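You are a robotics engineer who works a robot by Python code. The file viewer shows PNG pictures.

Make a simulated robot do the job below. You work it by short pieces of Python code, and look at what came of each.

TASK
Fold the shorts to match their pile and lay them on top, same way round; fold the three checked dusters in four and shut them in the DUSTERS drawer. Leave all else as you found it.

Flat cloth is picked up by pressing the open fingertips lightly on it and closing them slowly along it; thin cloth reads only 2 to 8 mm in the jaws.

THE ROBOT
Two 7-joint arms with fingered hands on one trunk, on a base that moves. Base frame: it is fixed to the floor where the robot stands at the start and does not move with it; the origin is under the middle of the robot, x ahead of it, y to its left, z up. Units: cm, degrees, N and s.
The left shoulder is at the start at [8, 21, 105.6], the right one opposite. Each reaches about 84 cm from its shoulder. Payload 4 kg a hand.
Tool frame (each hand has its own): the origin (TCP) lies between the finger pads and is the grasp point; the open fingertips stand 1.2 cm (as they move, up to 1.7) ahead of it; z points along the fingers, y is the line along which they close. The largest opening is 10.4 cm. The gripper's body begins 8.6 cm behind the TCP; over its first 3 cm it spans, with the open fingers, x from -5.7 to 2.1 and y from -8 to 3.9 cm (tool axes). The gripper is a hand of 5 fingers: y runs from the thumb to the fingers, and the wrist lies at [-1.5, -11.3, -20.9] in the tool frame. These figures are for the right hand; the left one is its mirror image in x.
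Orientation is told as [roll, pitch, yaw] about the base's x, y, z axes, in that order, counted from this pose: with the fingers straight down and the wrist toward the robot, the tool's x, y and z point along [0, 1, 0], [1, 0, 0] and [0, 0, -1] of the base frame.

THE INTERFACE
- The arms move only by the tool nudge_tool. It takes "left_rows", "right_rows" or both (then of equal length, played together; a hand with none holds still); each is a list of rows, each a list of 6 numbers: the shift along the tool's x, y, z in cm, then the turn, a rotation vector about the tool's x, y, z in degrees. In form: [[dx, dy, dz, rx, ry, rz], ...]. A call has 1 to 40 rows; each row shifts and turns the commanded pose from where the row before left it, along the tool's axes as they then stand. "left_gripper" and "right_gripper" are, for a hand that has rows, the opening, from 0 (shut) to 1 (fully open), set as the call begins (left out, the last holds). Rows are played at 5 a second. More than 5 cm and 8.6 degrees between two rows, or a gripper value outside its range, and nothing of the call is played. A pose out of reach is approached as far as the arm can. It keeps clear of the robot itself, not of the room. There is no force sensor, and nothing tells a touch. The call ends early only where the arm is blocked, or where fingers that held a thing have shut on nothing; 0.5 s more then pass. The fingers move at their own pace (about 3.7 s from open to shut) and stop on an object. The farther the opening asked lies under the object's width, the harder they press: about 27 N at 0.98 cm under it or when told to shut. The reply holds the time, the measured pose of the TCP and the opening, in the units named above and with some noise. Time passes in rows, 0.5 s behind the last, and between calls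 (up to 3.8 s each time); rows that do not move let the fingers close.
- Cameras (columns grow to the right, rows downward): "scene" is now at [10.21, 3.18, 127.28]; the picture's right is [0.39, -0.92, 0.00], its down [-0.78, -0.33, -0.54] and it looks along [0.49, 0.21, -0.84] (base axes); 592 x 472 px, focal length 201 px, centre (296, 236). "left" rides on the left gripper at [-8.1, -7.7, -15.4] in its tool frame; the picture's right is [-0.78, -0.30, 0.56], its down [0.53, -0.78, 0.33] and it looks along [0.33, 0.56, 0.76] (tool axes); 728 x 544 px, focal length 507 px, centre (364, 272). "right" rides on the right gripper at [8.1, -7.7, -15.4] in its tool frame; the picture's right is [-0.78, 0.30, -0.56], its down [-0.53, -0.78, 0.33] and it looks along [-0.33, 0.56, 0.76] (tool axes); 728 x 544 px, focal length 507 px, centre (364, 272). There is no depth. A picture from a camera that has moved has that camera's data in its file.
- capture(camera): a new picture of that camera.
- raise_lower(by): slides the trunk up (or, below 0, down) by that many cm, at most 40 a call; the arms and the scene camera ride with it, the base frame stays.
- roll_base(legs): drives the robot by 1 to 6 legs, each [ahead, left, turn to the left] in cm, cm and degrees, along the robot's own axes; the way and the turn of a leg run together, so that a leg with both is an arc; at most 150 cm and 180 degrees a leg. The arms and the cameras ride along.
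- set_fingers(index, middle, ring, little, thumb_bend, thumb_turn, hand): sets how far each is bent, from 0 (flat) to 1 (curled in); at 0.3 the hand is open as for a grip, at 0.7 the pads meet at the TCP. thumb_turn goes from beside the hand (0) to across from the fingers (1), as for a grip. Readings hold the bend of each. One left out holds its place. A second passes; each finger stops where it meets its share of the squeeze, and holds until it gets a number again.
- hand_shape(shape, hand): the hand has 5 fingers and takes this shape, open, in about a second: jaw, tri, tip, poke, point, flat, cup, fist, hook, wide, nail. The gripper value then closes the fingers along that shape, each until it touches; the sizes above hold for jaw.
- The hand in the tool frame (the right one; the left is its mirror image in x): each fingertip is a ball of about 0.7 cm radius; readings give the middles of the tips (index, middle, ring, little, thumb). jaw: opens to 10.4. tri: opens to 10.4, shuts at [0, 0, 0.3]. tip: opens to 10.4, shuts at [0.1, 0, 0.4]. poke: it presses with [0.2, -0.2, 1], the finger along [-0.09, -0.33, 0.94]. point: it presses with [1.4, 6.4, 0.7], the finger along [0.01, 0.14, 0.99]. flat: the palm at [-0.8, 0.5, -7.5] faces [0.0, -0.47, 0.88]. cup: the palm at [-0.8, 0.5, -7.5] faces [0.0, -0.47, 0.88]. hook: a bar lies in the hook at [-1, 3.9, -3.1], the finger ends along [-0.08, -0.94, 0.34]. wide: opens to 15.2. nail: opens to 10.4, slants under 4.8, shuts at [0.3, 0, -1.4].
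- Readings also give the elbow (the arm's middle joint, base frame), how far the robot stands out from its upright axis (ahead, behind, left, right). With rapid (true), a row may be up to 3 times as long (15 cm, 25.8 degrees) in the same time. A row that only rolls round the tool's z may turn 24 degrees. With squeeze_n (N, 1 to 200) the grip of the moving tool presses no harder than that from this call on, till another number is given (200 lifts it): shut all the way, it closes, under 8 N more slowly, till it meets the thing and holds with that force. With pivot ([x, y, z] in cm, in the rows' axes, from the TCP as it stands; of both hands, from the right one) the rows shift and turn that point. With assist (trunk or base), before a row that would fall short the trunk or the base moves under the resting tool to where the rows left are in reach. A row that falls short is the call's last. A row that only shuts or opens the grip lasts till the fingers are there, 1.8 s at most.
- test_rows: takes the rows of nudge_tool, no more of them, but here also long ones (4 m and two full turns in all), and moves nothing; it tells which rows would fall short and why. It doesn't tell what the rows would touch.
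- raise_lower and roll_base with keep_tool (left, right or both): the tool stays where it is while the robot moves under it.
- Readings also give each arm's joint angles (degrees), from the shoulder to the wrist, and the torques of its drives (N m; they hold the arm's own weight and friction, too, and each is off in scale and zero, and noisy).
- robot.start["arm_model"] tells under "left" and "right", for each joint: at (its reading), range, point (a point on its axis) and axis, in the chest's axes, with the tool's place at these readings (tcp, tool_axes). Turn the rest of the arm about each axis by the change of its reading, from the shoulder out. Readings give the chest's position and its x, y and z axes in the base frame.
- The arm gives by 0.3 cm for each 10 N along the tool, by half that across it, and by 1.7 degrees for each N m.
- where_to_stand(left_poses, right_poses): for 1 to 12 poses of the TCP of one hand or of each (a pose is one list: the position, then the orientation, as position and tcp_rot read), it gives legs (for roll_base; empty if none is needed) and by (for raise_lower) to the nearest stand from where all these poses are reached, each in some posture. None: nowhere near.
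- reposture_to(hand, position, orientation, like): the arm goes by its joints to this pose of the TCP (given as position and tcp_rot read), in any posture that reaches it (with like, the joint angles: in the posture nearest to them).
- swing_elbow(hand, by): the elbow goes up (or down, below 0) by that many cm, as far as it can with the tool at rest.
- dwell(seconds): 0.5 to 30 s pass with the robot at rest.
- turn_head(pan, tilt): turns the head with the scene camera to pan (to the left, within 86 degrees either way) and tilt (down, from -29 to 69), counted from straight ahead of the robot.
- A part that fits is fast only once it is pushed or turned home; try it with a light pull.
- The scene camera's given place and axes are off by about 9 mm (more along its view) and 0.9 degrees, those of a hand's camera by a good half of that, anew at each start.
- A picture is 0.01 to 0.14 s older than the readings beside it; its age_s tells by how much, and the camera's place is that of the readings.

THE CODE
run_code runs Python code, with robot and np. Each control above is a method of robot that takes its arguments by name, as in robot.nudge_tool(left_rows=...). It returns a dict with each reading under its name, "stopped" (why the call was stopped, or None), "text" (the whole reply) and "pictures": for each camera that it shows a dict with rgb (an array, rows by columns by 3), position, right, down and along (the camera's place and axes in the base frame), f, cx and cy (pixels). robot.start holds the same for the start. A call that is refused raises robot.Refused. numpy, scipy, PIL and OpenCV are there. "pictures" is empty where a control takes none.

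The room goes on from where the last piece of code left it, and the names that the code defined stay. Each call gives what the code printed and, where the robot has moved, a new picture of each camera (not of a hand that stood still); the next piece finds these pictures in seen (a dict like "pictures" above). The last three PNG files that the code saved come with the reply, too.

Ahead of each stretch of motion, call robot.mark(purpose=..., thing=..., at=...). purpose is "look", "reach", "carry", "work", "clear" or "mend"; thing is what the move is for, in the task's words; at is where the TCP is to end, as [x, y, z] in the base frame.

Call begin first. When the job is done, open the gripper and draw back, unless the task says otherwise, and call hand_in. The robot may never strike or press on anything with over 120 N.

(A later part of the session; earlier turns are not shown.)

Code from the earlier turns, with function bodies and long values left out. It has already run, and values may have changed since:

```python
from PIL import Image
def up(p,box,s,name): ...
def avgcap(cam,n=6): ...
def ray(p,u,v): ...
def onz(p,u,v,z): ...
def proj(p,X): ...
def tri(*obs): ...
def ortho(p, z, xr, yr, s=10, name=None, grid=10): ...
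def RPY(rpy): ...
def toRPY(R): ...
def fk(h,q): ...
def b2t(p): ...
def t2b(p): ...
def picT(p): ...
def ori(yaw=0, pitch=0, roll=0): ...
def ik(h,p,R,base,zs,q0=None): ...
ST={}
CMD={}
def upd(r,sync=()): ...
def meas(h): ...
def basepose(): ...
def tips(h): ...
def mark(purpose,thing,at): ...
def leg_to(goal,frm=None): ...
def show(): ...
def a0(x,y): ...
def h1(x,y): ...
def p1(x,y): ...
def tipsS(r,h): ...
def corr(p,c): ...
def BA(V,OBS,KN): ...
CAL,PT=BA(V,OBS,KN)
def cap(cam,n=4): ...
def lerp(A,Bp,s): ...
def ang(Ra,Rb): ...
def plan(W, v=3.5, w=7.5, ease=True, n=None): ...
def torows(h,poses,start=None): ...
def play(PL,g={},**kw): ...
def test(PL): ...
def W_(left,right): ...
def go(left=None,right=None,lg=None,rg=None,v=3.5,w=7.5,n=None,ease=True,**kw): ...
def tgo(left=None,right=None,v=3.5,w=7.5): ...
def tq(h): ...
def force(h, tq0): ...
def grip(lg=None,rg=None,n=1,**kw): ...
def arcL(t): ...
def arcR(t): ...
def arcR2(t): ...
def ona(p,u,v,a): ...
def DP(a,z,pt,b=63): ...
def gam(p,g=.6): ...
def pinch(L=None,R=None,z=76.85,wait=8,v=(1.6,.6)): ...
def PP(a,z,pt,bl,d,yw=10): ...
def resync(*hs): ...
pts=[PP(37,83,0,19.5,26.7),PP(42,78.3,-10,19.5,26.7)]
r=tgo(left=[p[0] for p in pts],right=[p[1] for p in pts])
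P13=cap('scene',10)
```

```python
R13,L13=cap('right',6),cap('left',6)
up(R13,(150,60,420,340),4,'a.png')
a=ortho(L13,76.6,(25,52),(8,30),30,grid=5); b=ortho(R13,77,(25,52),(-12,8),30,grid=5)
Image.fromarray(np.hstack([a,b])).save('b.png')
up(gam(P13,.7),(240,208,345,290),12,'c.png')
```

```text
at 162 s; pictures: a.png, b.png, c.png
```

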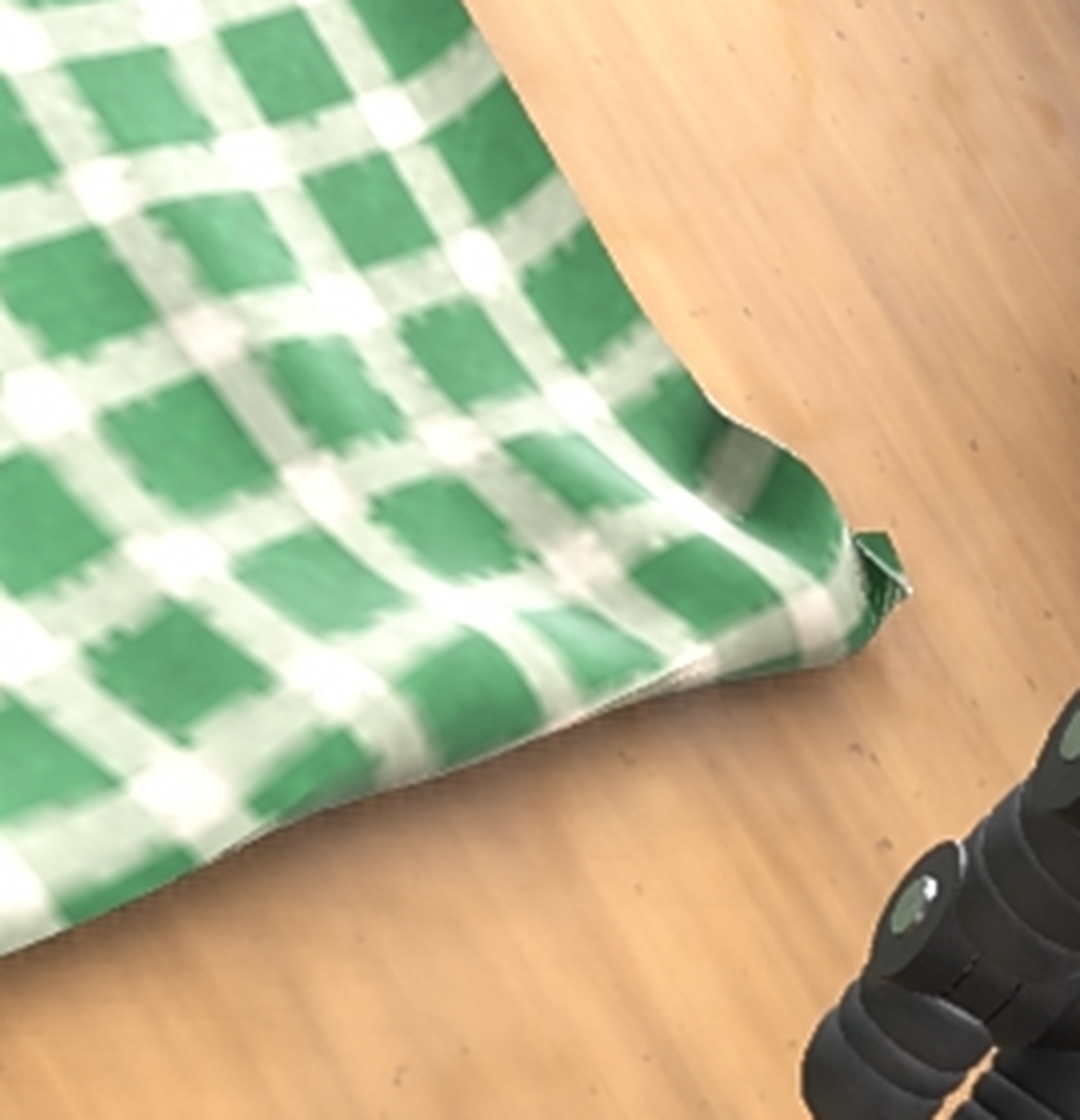

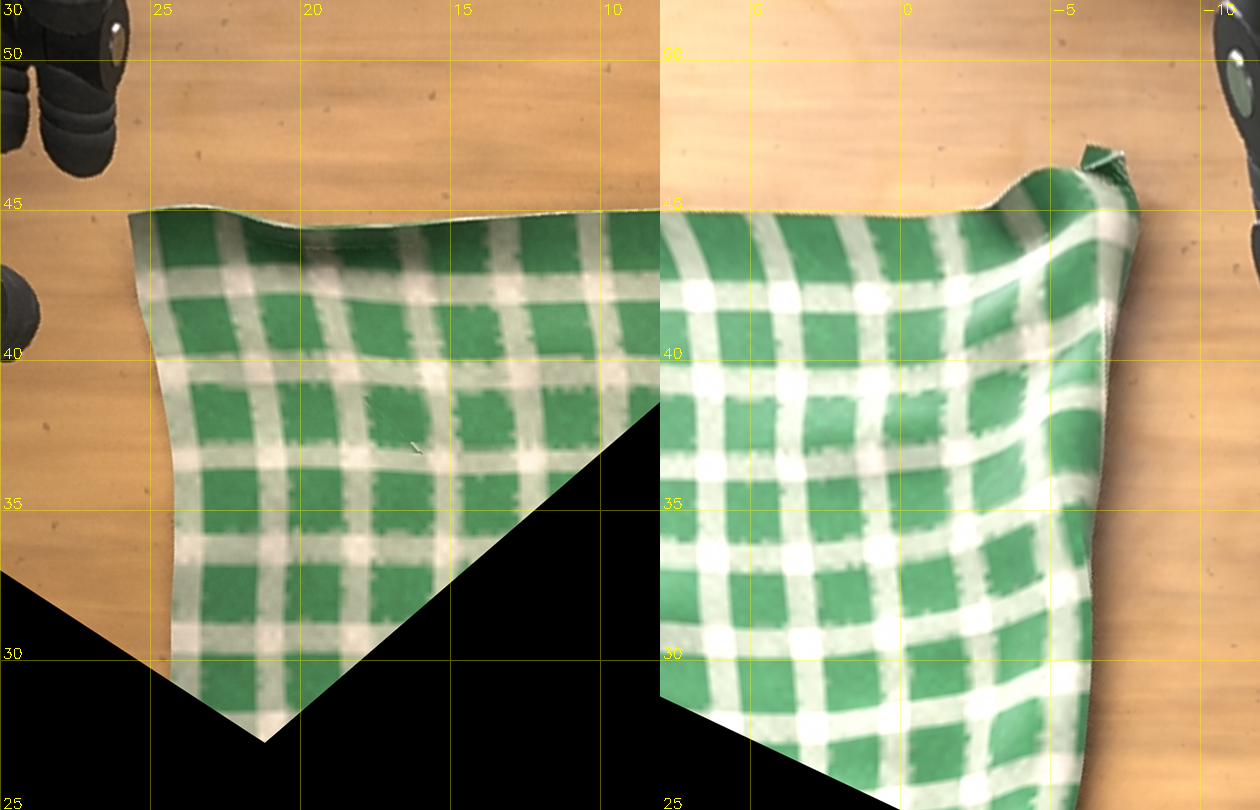

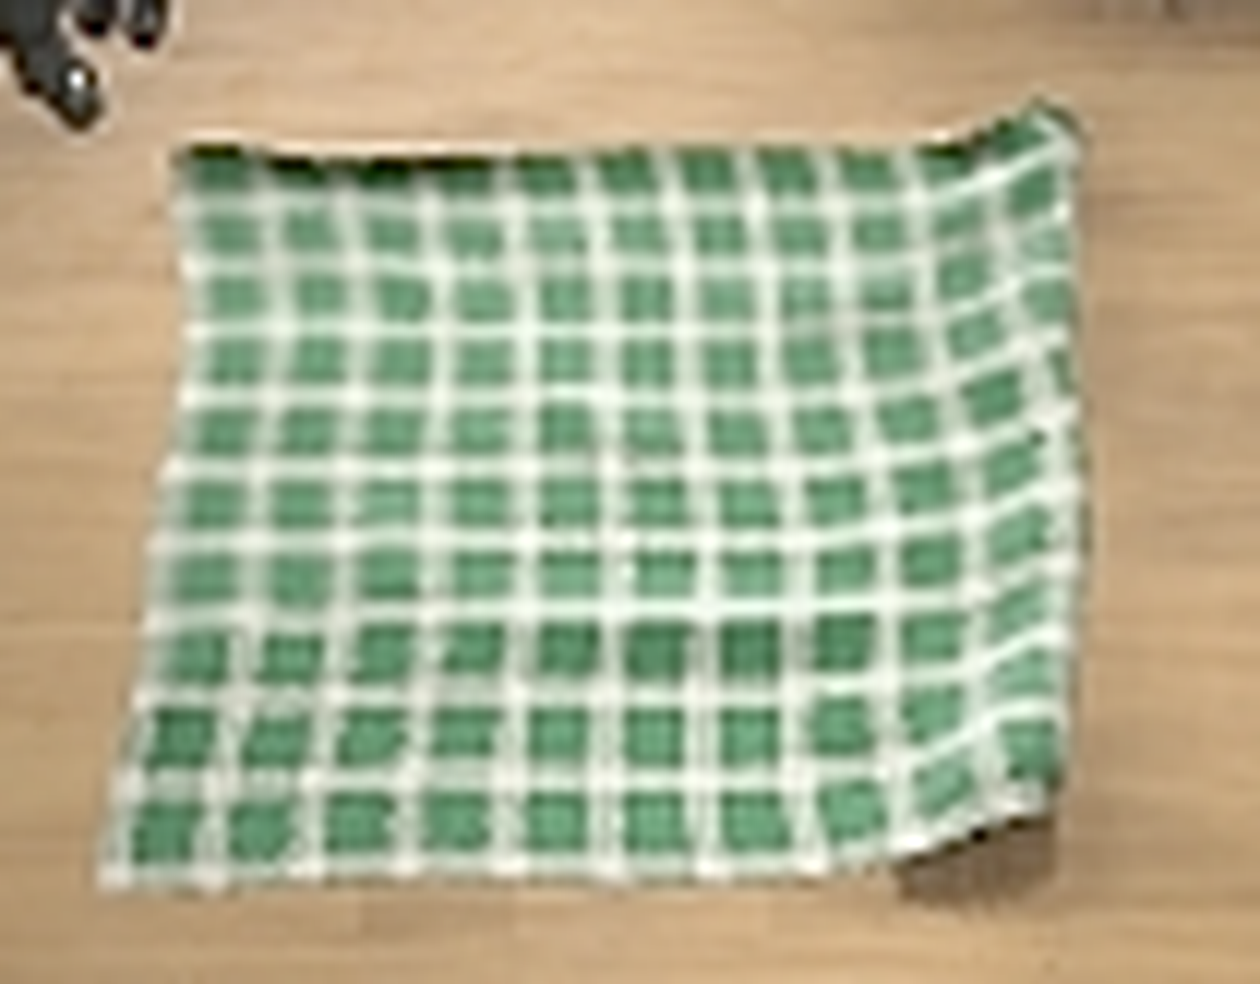

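```python
mark('reach','green duster',(42,7.4,77))
upd(robot.roll_base(legs=[leg_to((-23,3,-10))])); resync()
RL,RR=ori(-82),ori(86)
WL=[((42,7.4,82),RL)]; WR=[((18.4,6.7,82),RR)]
r=tgo(left=WL+[((42,7.4,77),RL)],right=WR+[((18.4,6.7,77),RR)])
if 'every row' in r['text']:
    go(left=WL,right=WR,lg=.4,rg=.4)
    T0=pinch(L=((42,7.4,77.1),RL),R=((18.4,6.7,77.1),RR)); show()
```

```text
TEST 13 rows: every row is in reach
left fingertips at the last pose, as now bent (base frame): [[89.1, 22.9, 76.6], [90.8, 22.9, 76.6], [92.4, 22.9, 77.0], [93.9, 22.7, 78.3], [89.7, 26.6, 76.7]]
right fingertips at the last pose, as now bent (base frame): [[66.1, 29.4, 76.5], [67.7, 28.9, 76.5], [69.4, 28.6, 76.8], [70.9, 28.5, 78.1], [65.9, 25.6, 76.6]]
left press [-1.11  0.59  3.84] tips z [76.09 76.19 76.56 77.85 76.29]
right press [-0.05 -1.41  4.95] tips z [76.17 76.22 76.59 77.8  76.34]
t 168.7 base [-22.72   3.17  -9.9 ] chest z 119.28
left [42.06  7.42 77.28] z [-0. -0. -1.] y [ 0.14 -0.99  0.  ] w 4.16 err [0.06 0.02 0.18] q [ 14.  56. -29.  29.  61. -72. -80.] elb [ 12.45  24.91 100.9 ]
right [18.43  6.79 77.31] z [ 0.  0. -1.] y [0.07 1.   0.  ] w 4.02 err [0.03 0.09 0.21] q [ -1.  31. -46.  75.  51. -73. -53.] elb [ -4.62 -22.53  92.9 ]
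at 169 s; pictures: scene, right, left
```

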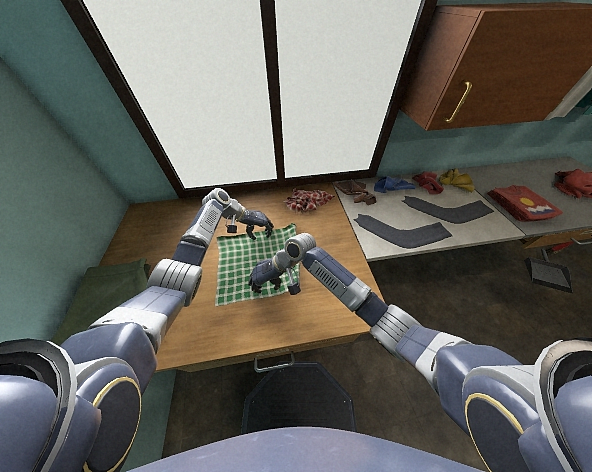

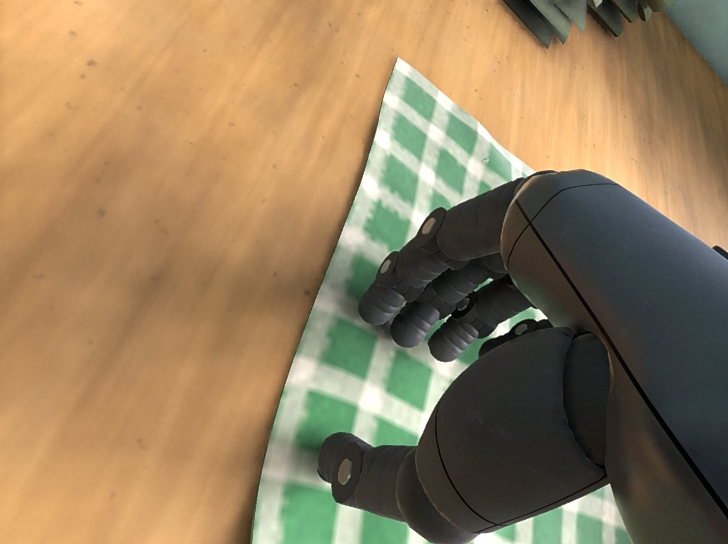

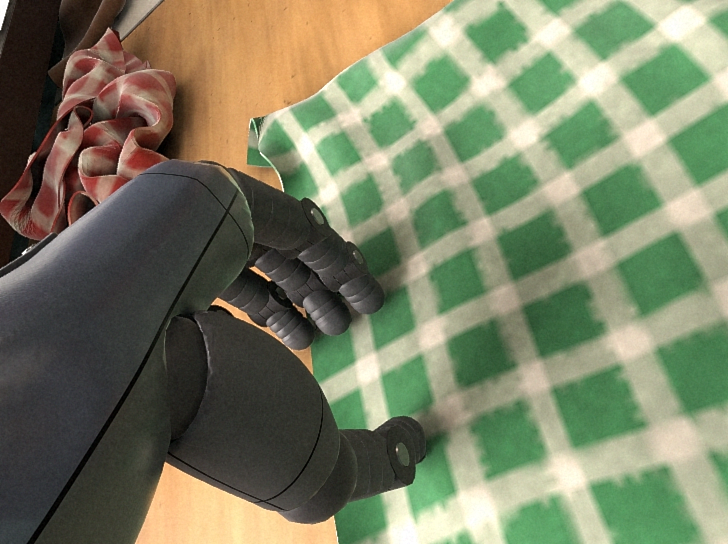

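```python
mark('work','green duster',(38,7.4,98))
grip(0,0,n=7)
WL=[((42,7.4,80),RL),((38.5,7,97.5),RL)]; WR=[((18.4,6.7,80),RR),((14.9,7,97.5),RR)]
r=tgo(left=WL,right=WR)
if 'every row' in r['text']:
    go(left=WL,right=WR,v=[1.5,2.5]); show()
    P14=cap('scene',8); up(gam(P14,.7),(200,170,360,320),7,'a.png')
```

```text
TEST 7 rows: every row is in reach
left fingertips at the last pose, as now bent (base frame): [[85.9, 24.1, 97.1], [87.2, 24.4, 97.1], [88.8, 24.7, 97.4], [90.4, 24.5, 98.6], [85.9, 25.5, 97.2]]
right fingertips at the last pose, as now bent (base frame): [[62.3, 28.9, 96.9], [63.9, 28.4, 96.9], [65.6, 27.7, 97.4], [67.1, 27.6, 98.6], [62.7, 27.8, 97.1]]
t 175.6 base [-22.72   3.17  -9.9 ] chest z 119.22
left [38.48  7.07 97.37] z [-0.  0. -1.] y [ 0.14 -0.99 -0.  ] w 0.0 err [-0.02  0.07 -0.13] q [ 20.  62. -29.  62.  61. -97. -53.] elb [ 13.75  27.74 103.4 ]
right [14.95  7.04 97.4 ] z [-0.  0. -1.] y [ 0.07  1.   -0.  ] w 0.0 err [ 0.05  0.04 -0.1 ] q [ -4.  48. -40.  97.  59. -98. -26.] elb [  2.42 -22.29  98.  ]
at 178 s; pictures: scene, right, left, a.png
```

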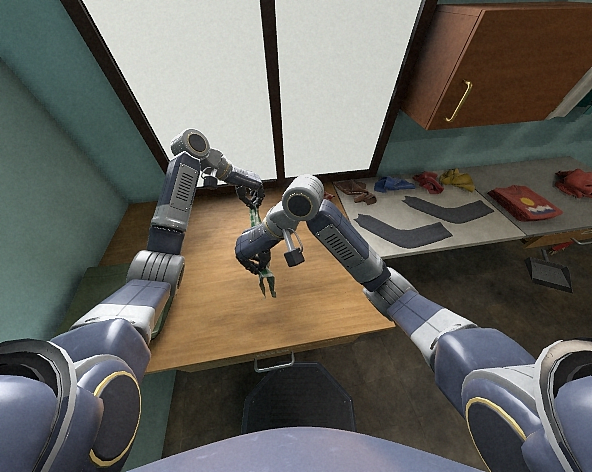

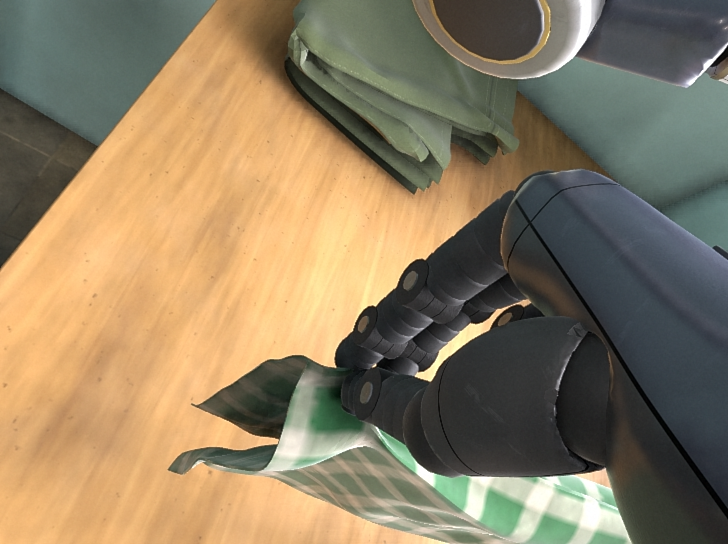

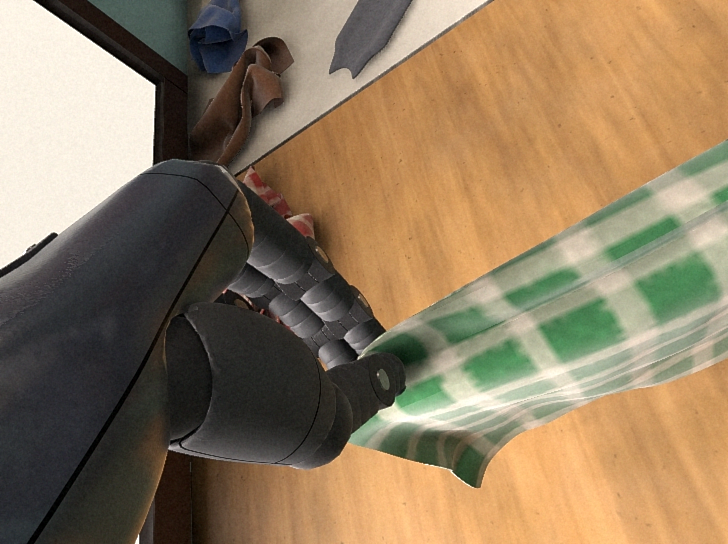

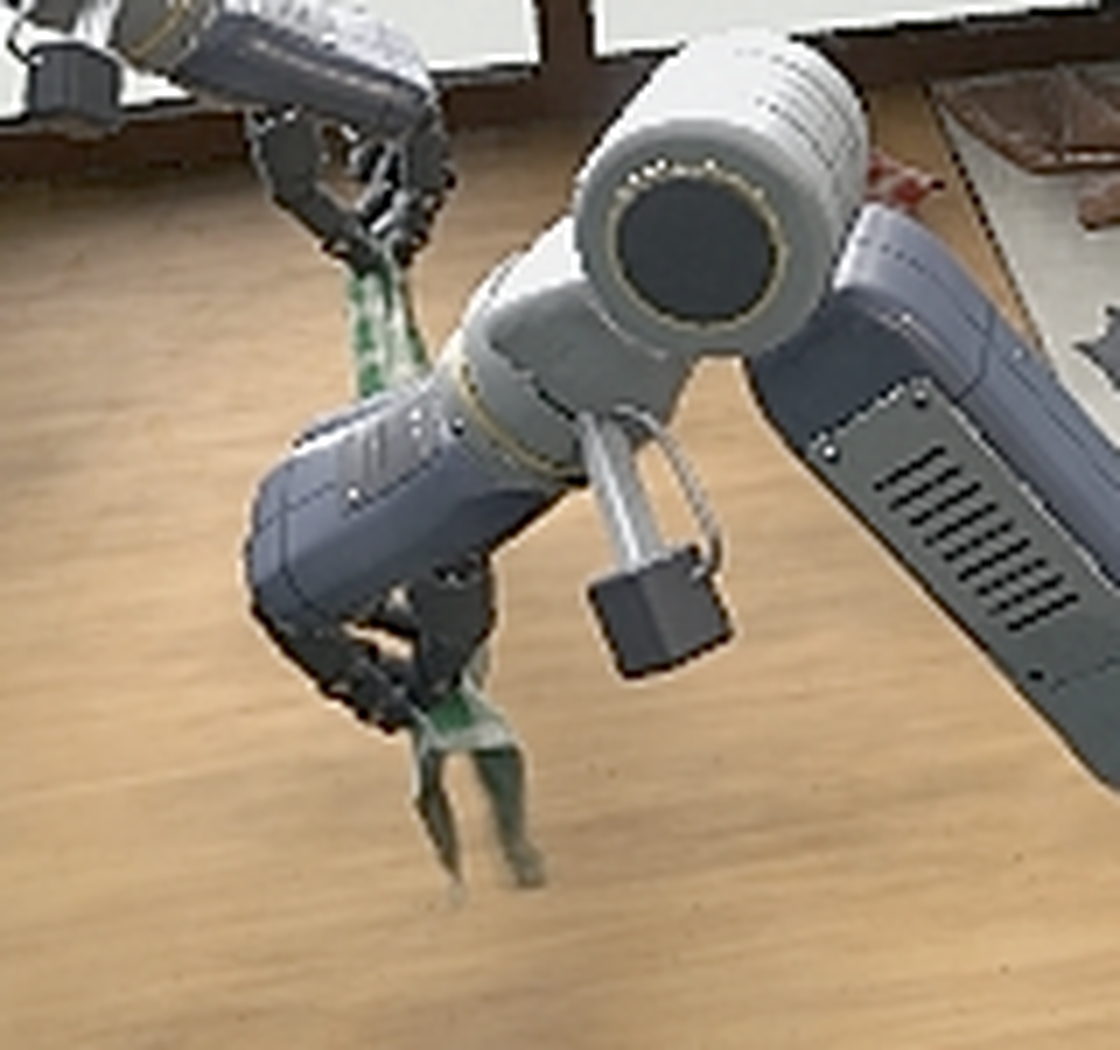

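```python
R14,L14=cap('right',4),cap('left',4)
print('left half near corner',tri((R14,191,404),(P14,200+457/7,170+905/7)))
print('right half near corner',tri((R14,168,469),(P14,200+520/7,170+885/7)),tri((R14,183,474),(P14,200+545/7,170+880/7)))
print('shoulder',tri((R14,272,470),(P14,200+520/7,170+745/7)))
print('far left corner ray',ona(L14,479,487,41),ona(L14,479,487,39.5))
up(gam(R14,.7),(150,320,500,544),4,'a.png')
```

```text
left half near corner (array([12.9 ,  7.35, 81.89]), [0.09, 0.09])
right half near corner (array([13.63,  4.26, 80.7 ]), [0.28, 0.28]) (array([14.56,  3.79, 79.37]), [0.43, 0.43])
shoulder (array([13.58,  3.36, 94.56]), [0.21, 0.21])
far left corner ray [41.   10.9  83.58] [39.5  11.24 87.43]
at 178 s; pictures: a.png
```

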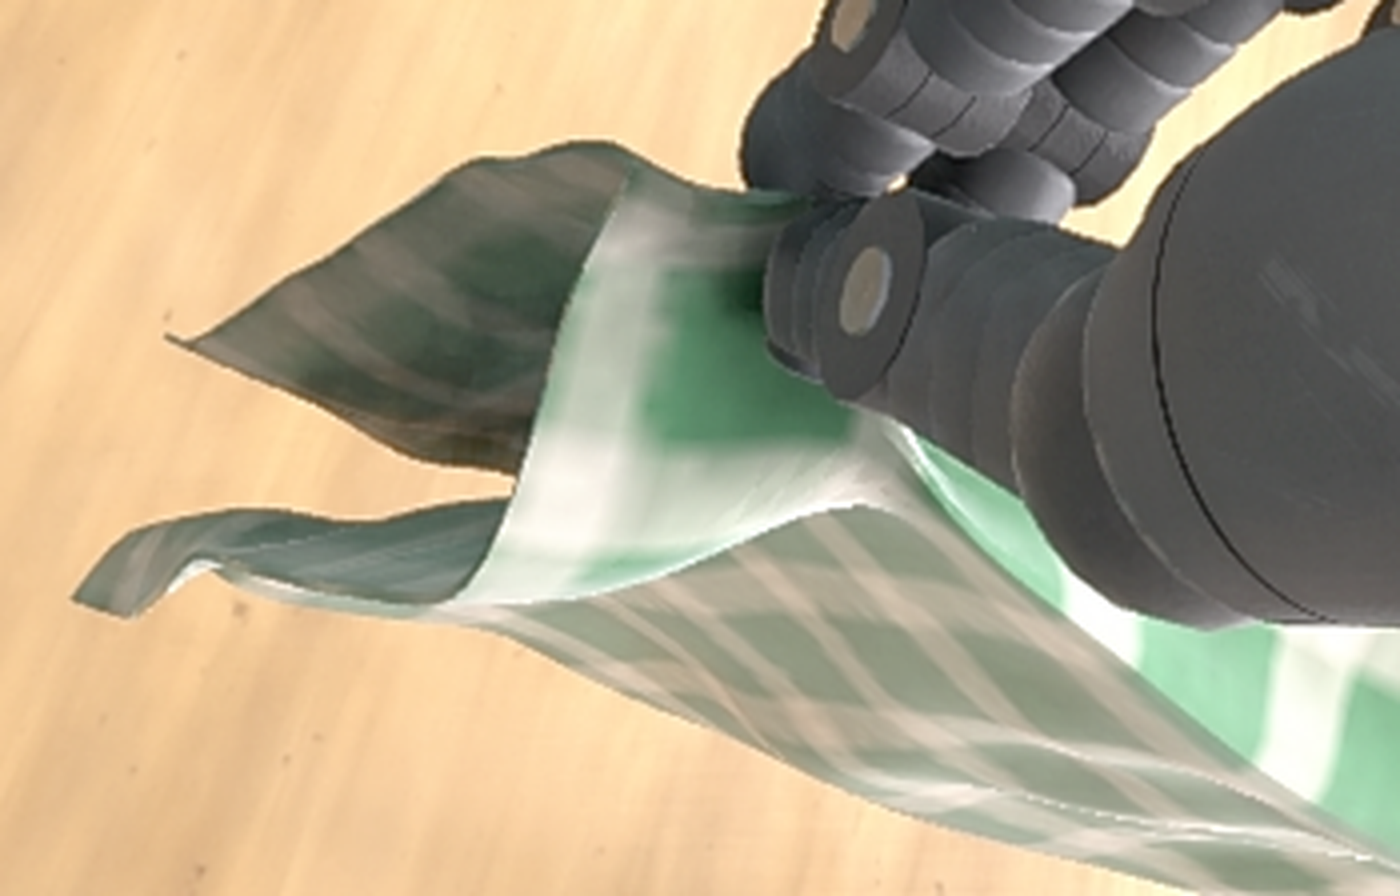

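```python
def DD(b,z,pt,aL=36.5,d=23.6): return ((aL,b,z),ori(-82,-min(pt,25))),((aL-d,b,z),ori(86,pt))
pts=[DD(16.5,97,0),DD(16,95.5,3),DD(11,91.3,10),DD(3.5,84.5,22),DD(-3,78.6,32)]
r=tgo(left=[p[0] for p in pts],right=[p[1] for p in pts])
if 'every row' in r['text']:
    mark('work','green duster',pts[-1][0][0])
    go(left=[p[0] for p in pts],right=[p[1] for p in pts],v=[2.2,1.2,1.8,1.8,1.8]); show()
    P14=cap('scene',8); ortho(gam(P14,.8),76.6,(0,50),(-15,30),18,'a.png',grid=5)
```

```text
TEST 12 rows: every row is in reach
left fingertips at the last pose, as now bent (base frame): [[82.5, 14.7, 77.8], [83.8, 15.0, 78.0], [85.4, 15.1, 78.4], [87.0, 14.4, 79.4], [82.5, 15.8, 78.5]]
right fingertips at the last pose, as now bent (base frame): [[58.8, 19.6, 78.3], [60.5, 19.0, 78.2], [62.1, 18.1, 78.5], [63.5, 17.3, 79.6], [59.3, 18.5, 78.0]]
t 182.7 base [-22.72   3.17  -9.9 ] chest z 119.2
left [36.56 -3.   78.52] z [-0.06  0.42 -0.91] y [ 0.13 -0.9  -0.42] w 0.0 err [ 0.06  0.   -0.08] q [ -6.  61. -42.  30.  45. -77. -48.] elb [ 13.75  16.92 103.4 ]
right [12.95 -3.08 78.55] z [ 0.04  0.53 -0.85] y [0.06 0.84 0.53] w 0.0 err [ 0.05 -0.08 -0.05] q [ 25.   8. -30.  82.  73. -91. -92.] elb [-17.17 -21.07  89.2 ]
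at 183 s; pictures: scene, right, left, a.png
```

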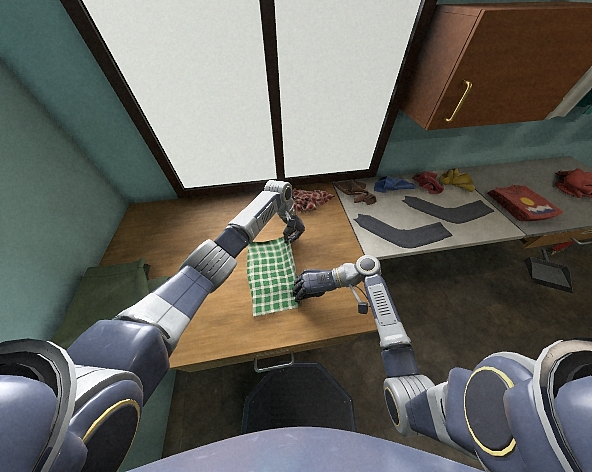

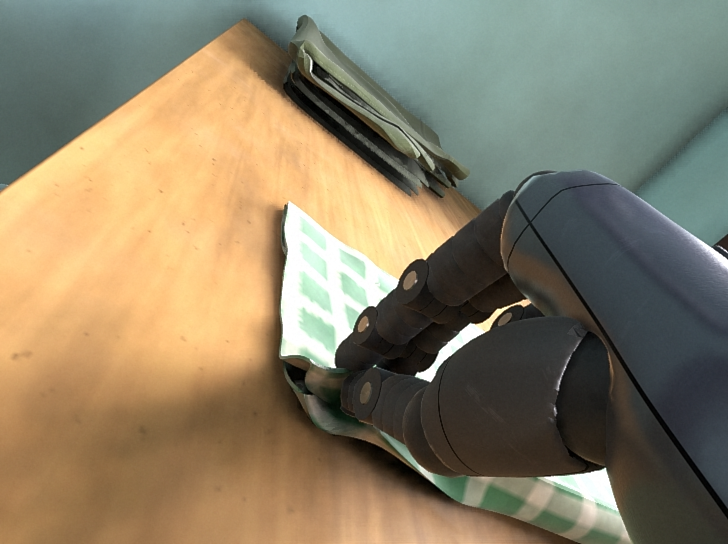

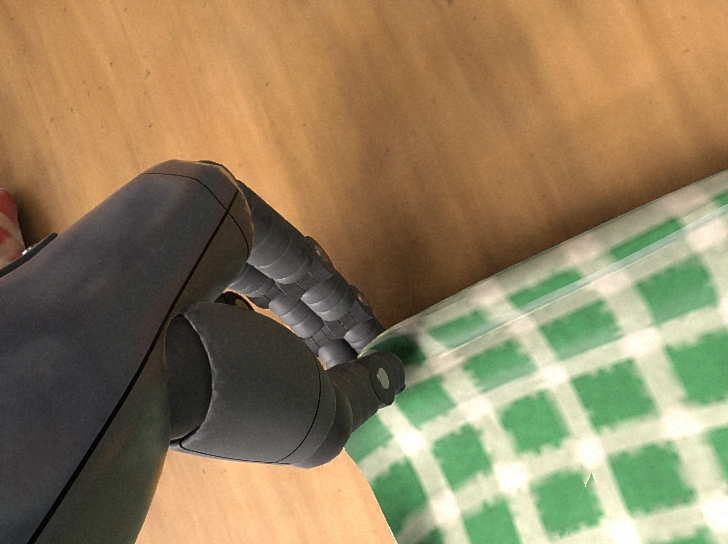

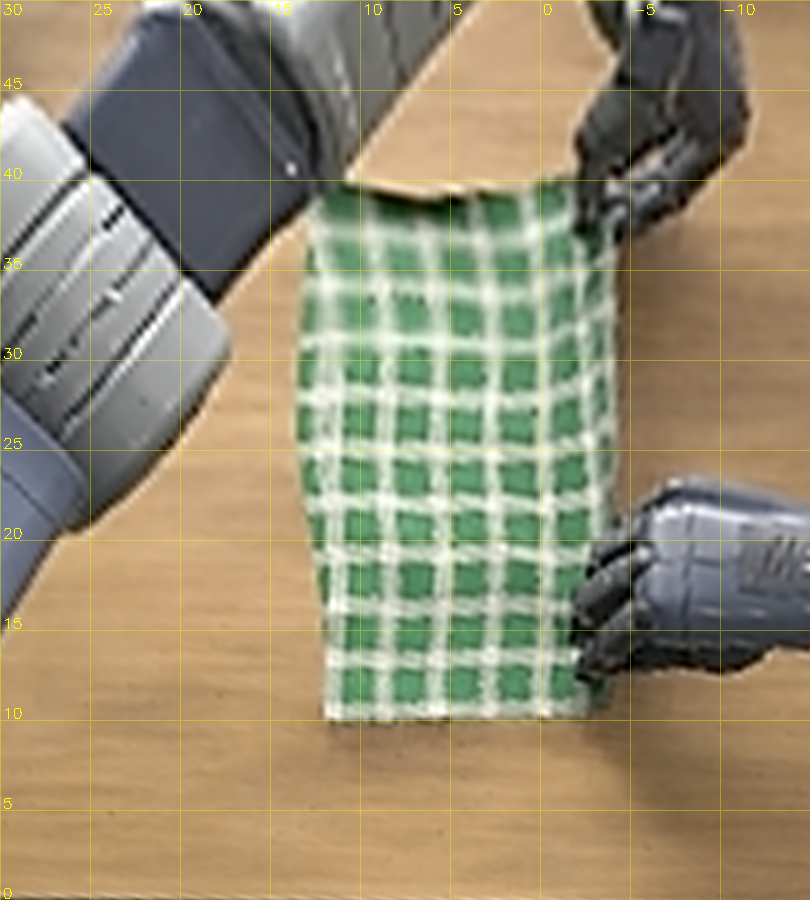

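```python
mark('clear','green duster',(30,10,92))
grip(.2,.2,n=4)
go(left=[((36.5,-5,81.5),ori(-82,-20)),((33,0,90),ori(-60,-5)),((27,20,95),ori(-25,5))],right=[((13,-5.5,81.5),ori(86,30)),((14,-9,88),ori(60,30)),((24,-14,90),ori(0,35))],v=[1.8,3,4],w=8)
show()
P15=cap('scene',10); ortho(gam(P15,.8),76.6,(0,50),(-15,30),18,'a.png',grid=5)
```

```text
t 189.1 base [-22.72   3.17  -9.9 ] chest z 119.26
left [27.   20.08 94.92] z [ 0.08 -0.03 -1.  ] y [ 0.9  -0.42  0.08] w 2.16 err [-0.    0.08 -0.08] q [ 44.  24. -29. 118.  30. -98. -13.] elb [-2.78 29.41 91.2 ]
right [ 24.05 -13.93  89.89] z [ 0.58  0.   -0.82] y [0.82 0.   0.58] w 2.0 err [ 0.05  0.07 -0.11] q [ 46. -18. -54. 116.  -1. -33. -14.] elb [-25.64 -11.11  91.1 ]
at 189 s; pictures: scene, right, left, a.png
```

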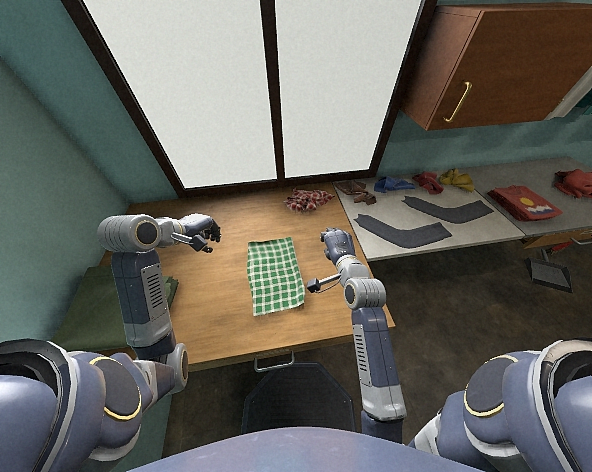

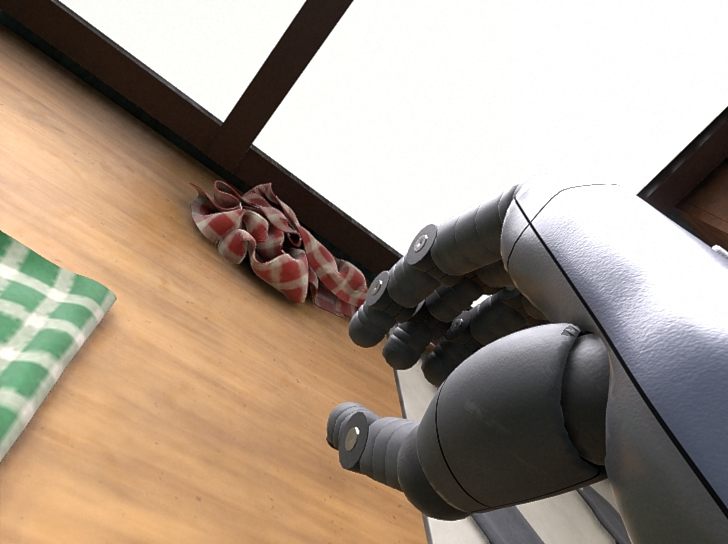

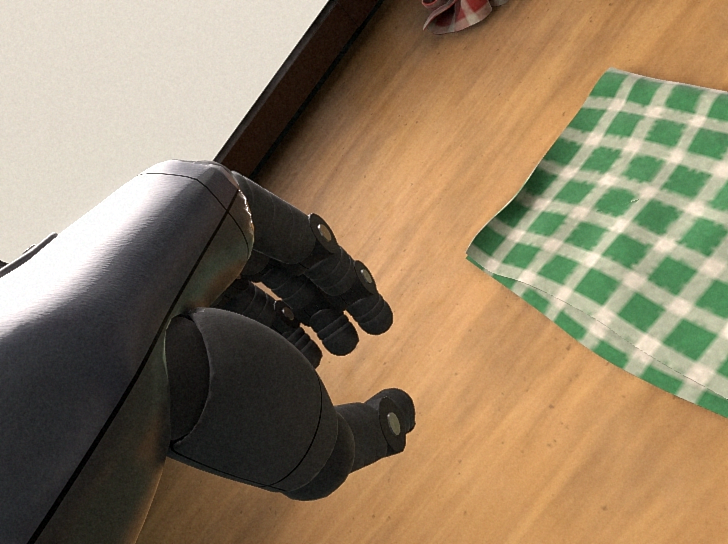

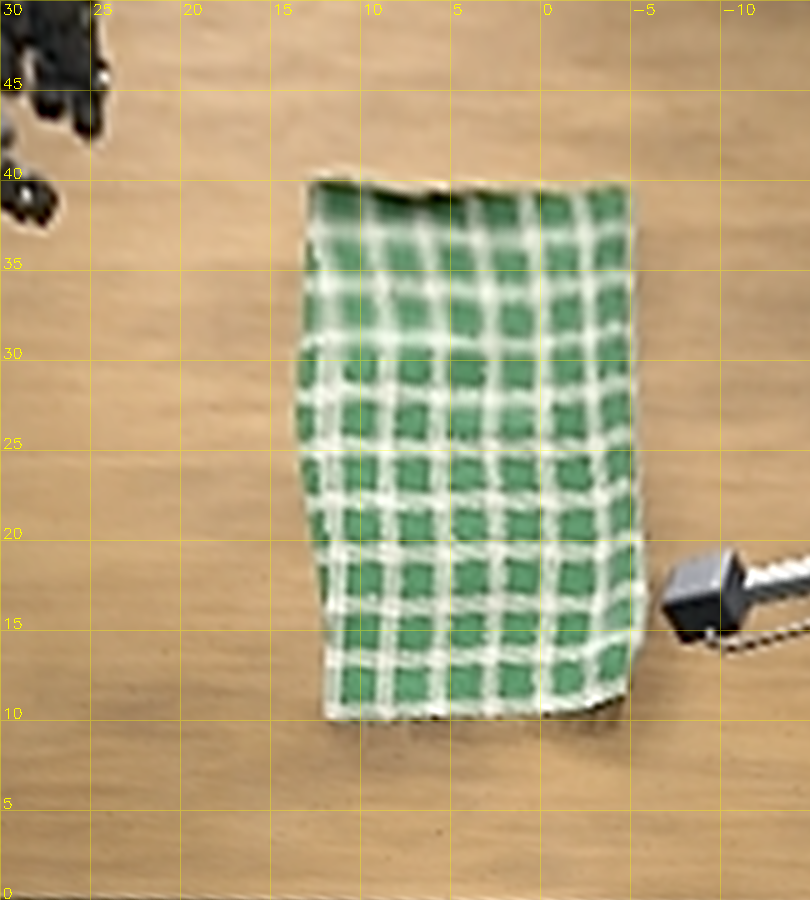

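```python
mark('reach','DUSTERS drawer',(-11,7.3,70))
upd(robot.roll_base(legs=[leg_to((-60,21,0))]))
upd(robot.raise_lower(by=-8)); resync(); show()
RH=ori(0,68)
tgo(right=[((-12,7.3,71),RH),((-3,7.3,67),RH),((-30,7.3,67),RH)])
```

```text
t 193.4 base [-59.93  21.36  -0.4 ] chest z 111.24
left [-13.99  46.43  86.93] z [ 0.08 -0.02 -1.  ] y [ 0.96 -0.26  0.09] w 2.16 err [0. 0. 0.] q [ 44.  24. -29. 118.  30. -98. -13.] elb [-44.96  50.51  83.2 ]
right [-11.14  12.4   81.9 ] z [ 0.57  0.1  -0.82] y [0.81 0.14 0.58] w 2.0 err [0. 0. 0.] q [ 47. -18. -54. 116.  -1. -33. -14.] elb [-60.56   6.82  83.1 ]
TEST 17 rows: every row is in reach
right fingertips at the last pose, as now bent (base frame): [[19.6, 35.7, 68.5], [19.3, 34.0, 68.4], [18.7, 32.4, 68.6], [17.5, 31.0, 69.3], [18.1, 35.3, 65.2]]
at 193 s; pictures: scene, right, left
```

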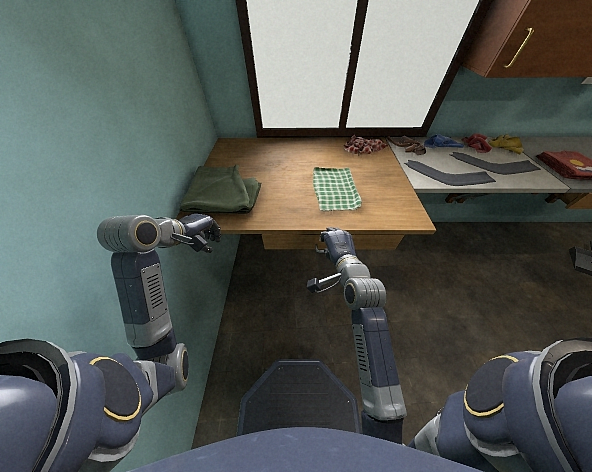

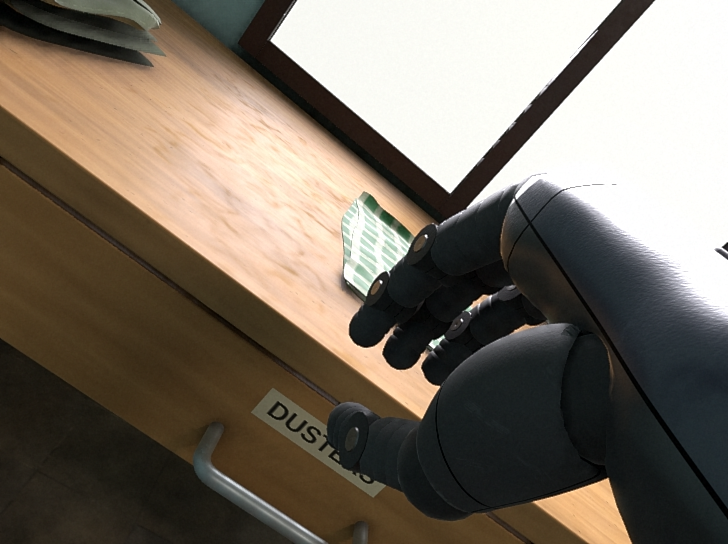

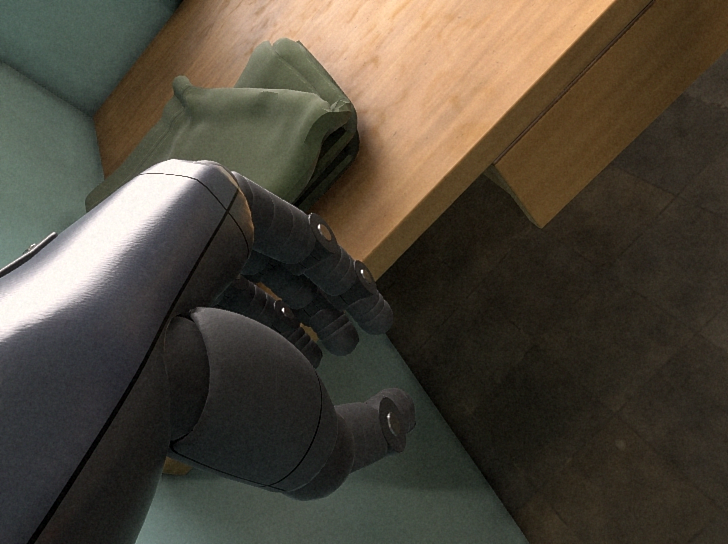

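```python
R16,L16=cap('right'),cap('left')
go(right=[((-10.5,8,70),RH)],rg=.36,v=3); show()
R17=cap('right')
print(proj(R17,[PT['bendL'],PT['bendR'],PT['postL'],PT['postR'],PT['labTL']]))
```

```text
t 195.2 base [-59.93  21.36  -0.4 ] chest z 111.24
left [-13.95  46.42  86.87] z [ 0.08 -0.02 -1.  ] y [ 0.96 -0.26  0.09] w 2.16 err [ 0.03 -0.02 -0.06] q [ 44.  24. -29. 118.  30. -98. -13.] elb [-45.06  50.49  83.2 ]
right [-10.58   7.98  69.93] z [ 0.93 -0.   -0.38] y [0.38 0.   0.93] w 3.46 err [-0.08 -0.02 -0.07] q [  4. -11. -17.  67.  14.  50. -15.] elb [-59.81   0.36  82.1 ]
[[182.12 349.37]
 [383.99 459.06]
 [174.11 340.51]
 [363.67 443.46]
 [240.83 270.4 ]]
at 195 s; pictures: scene, right
```

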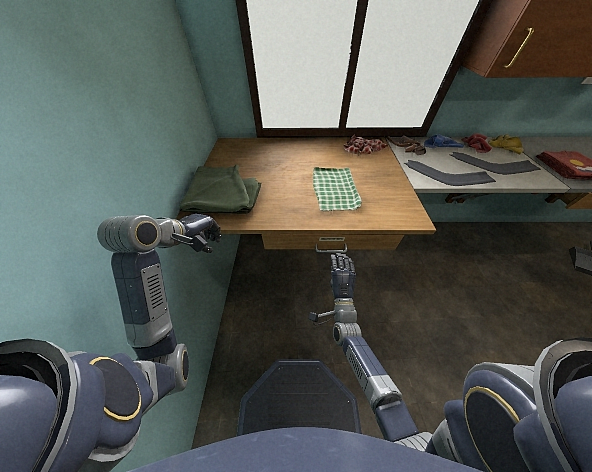

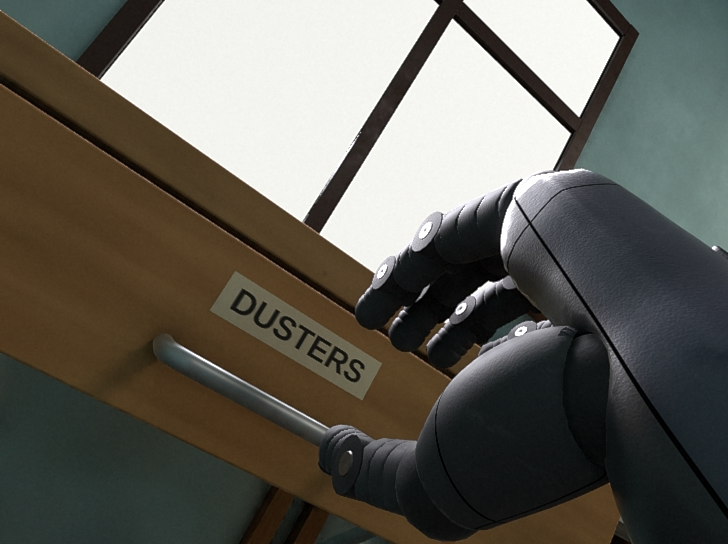

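```python
print('labTL',tri((R16,273,388),(R17,235,271)),'labBL',tri((R16,251,411),(R17,210,309)),'labBR',tri((R16,374,497),(R17,359,401)))
def plane(p,a,b):
    o,d1=ray(p,*a);_,d2=ray(p,*b);n=np.cross(d1,d2);return n/np.linalg.norm(n),o
n1,o1=plane(R16,(225,486),(305,540)); n2,o2=plane(R17,(200,370),(315,432))
for b in(11,7,3): print(np.linalg.solve([n1,n2,[0,1,0]],[n1@o1,n2@o2,b]))
print('front bottom-left',ona(L16,542,228,.1),'top-left',ona(L16,494,163,.1))
```

```text
labTL (array([-0.07, 12.5 , 71.67]), [0.01, 0.01]) labBL (array([-0.05, 12.55, 69.35]), [0.02, 0.02]) labBR (array([ 0.05,  2.44, 69.14]), [0.08, 0.08])
[-3.69 11.   66.8 ]
[-3.81  7.   66.8 ]
[-3.93  3.   66.81]
front bottom-left [ 0.1  35.26 63.46] top-left [ 0.1  35.3  73.66]
at 195 s; pictures: none, as the robot has not moved
```

```python
mark('reach','DUSTERS drawer',(-2.9,8,66.45))
go(right=[((-6.6,8,67.95),RH),((-2.9,8,66.45),RH)],v=[2,1.2])
T0={'right':tq('right')}
grip(rg=0,n=6); print(ST['right_grip_width'],ST['right_fingertips'],force('right',T0['right']))
mark('work','DUSTERS drawer',(-11,8,66.45))
go(right=[((-11,8,66.45),RH)],v=1.3); show(); print(force('right',T0['right']))
```

```text
0.0 [[0.58, 0.39, 0.44], [-1.03, 0.24, 0.13], [-2.71, 0.48, -0.01], [-4.26, 0.85, -1.18], [-0.03, -0.49, 0.18]] [ 3.49 -0.24  1.89]
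t 201.4 base [-59.93  21.36  -0.4 ] chest z 111.24
left [-13.94  46.44  86.85] z [ 0.08 -0.02 -1.  ] y [ 0.96 -0.26  0.09] w 2.16 err [ 0.05  0.01 -0.08] q [ 44.  24. -29. 118.  30. -98. -13.] elb [-45.06  50.49  83.2 ]
right [-10.52   7.95  66.42] z [ 0.93 -0.01 -0.38] y [0.38 0.01 0.93] w 0.0 err [ 0.48 -0.05 -0.03] q [  4.  -7. -18.  56.  15.  57. -15.] elb [-57.76   0.16  81.7 ]
[18.4   1.23 -1.05]
at 201 s; pictures: scene, right
```

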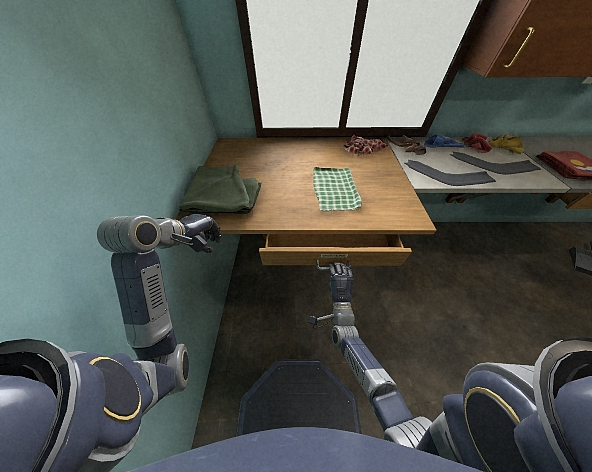

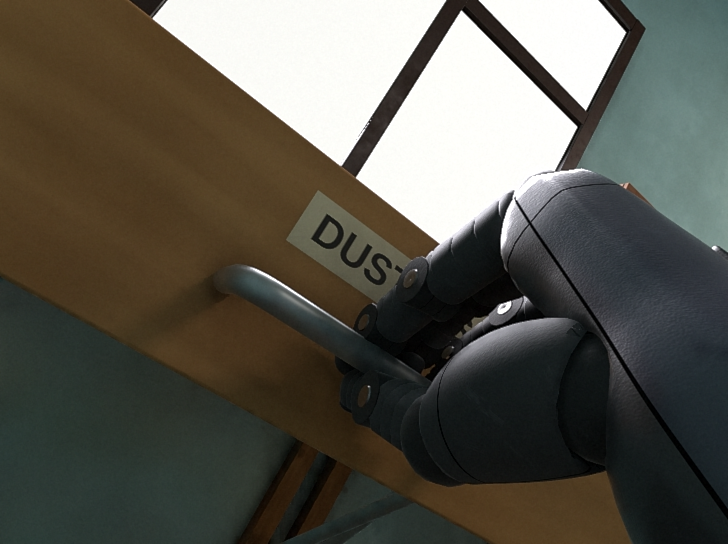

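```python
mark('work','DUSTERS drawer',(-28,8,66.45))
go(right=[((-23,8,66.45),RH)],v=2); print(force('right',T0['right']),meas('right')[0]-CMD['right'][0])
if meas('right')[0][0]-CMD['right'][0][0]<0.9:
    go(right=[((-28.5,8,66.45),RH)],v=1.2); print(force('right',T0['right']))
show()
P18=cap('scene',8); up(gam(P18,.7),(230,210,450,340),5.5,'a.png')
```

```text
[31.51  5.45 -6.56] [ 0.49  0.07 -0.02]
[33.75  6.33 -6.94]
t 205.1 base [-59.93  21.36  -0.4 ] chest z 111.24
left [-13.9   46.47  86.81] z [ 0.08 -0.02 -1.  ] y [ 0.96 -0.26  0.09] w 2.16 err [ 0.09  0.03 -0.12] q [ 44.  24. -29. 118.  30. -98. -13.] elb [-45.06  50.49  83.2 ]
right [-28.05   8.13  66.43] z [ 0.93 -0.   -0.38] y [0.38 0.01 0.93] w 0.0 err [ 0.45  0.13 -0.02] q [  1. -32. -13.  67.   8.  71. -13.] elb [-70.09   0.14  87.  ]
at 205 s; pictures: scene, right, a.png
```

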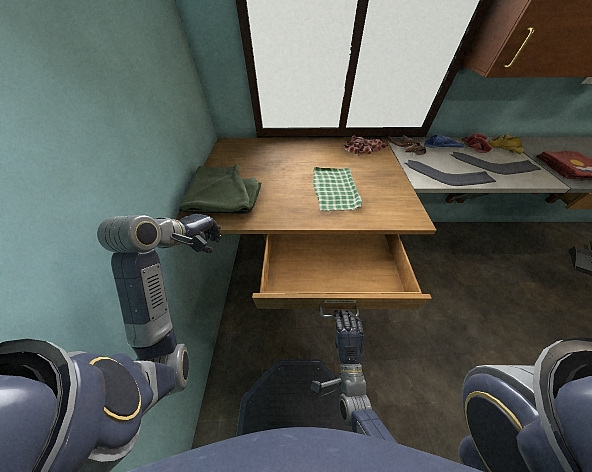

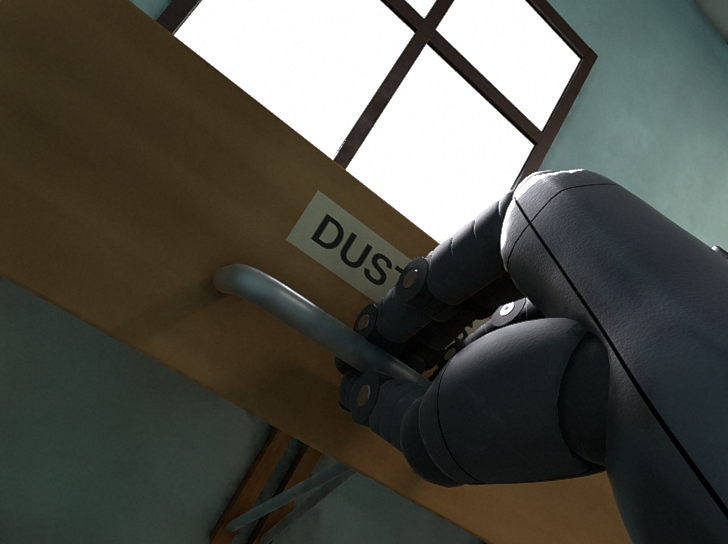

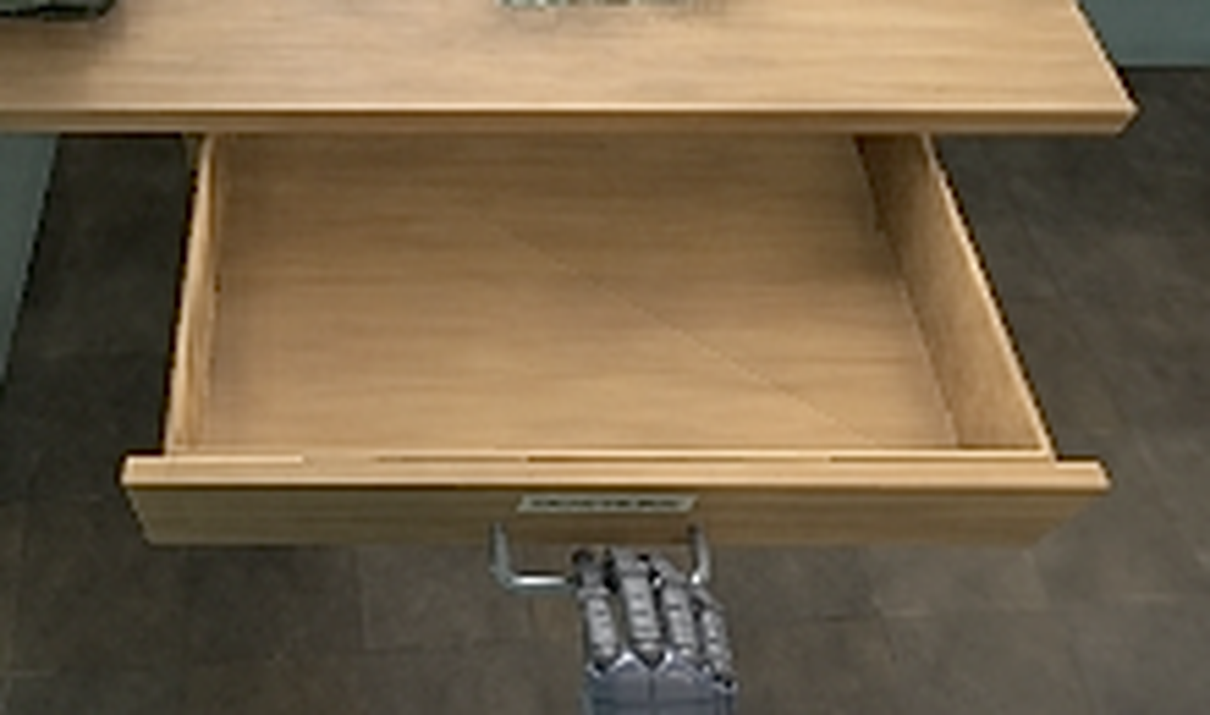

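```python
go(right=[((-31.3,8,66.45),RH)],v=1); e=meas('right')[0]-CMD['right'][0]; print(force('right',T0['right']),e)
DRA=meas('right')[0][0]+2.9+0.2; print('drawer front at',DRA)
mark('clear','DUSTERS drawer',(-30,3,88))
go(right=[(meas('right')[0]+[0.1,0,0],RH)],n=1)
grip(rg=.36,n=6)
a0_=meas('right')[0][0]
WR=[((a0_-3.6,8,67.9),RH),((a0_-4.5,6,75),ori(3,60)),((a0_-1,3,82),ori(8,42)),((-14,6,88),ori(20,10,8))]
WL=[(CMD['left'][0],CMD['left'][1])]*2+[((-14,42,87),CMD['left'][1]),((-14,27,88),ori(-20,10,-8))]
r=tgo(left=WL,right=WR)
if 'every row' in r['text']:
    go(left=WL,right=WR,lg=.45,rg=.45,v=[1.5,3,3,3.5]); show()
```

```text
[34.8   6.56 -7.25] [ 0.47  0.14 -0.01]
drawer front at -27.73215131221494
TEST 13 rows: right hand would fall short: row 7, 8, 9, 10, 11, 12, 13 (row 7: joint 2 at its end (1 is at the shoulder); short by 1.5 cm and 4.0 degrees; another posture of the arm reaches the last pose; with assist the robot looks for a place from which the rows are in reach)
left fingertips at the last pose, as now bent (base frame): [[38.5, 50.9, 87.9], [39.4, 52.3, 87.7], [40.1, 53.8, 87.8], [41.0, 55.3, 88.8], [35.7, 53.1, 87.3]]
right fingertips at the last pose, as now bent (base frame): [[36.6, 32.7, 88.2], [36.9, 31.1, 87.9], [37.2, 29.5, 88.1], [37.6, 27.8, 89.1], [31.6, 31.1, 87.3]]
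at 210 s; pictures: scene, right
```

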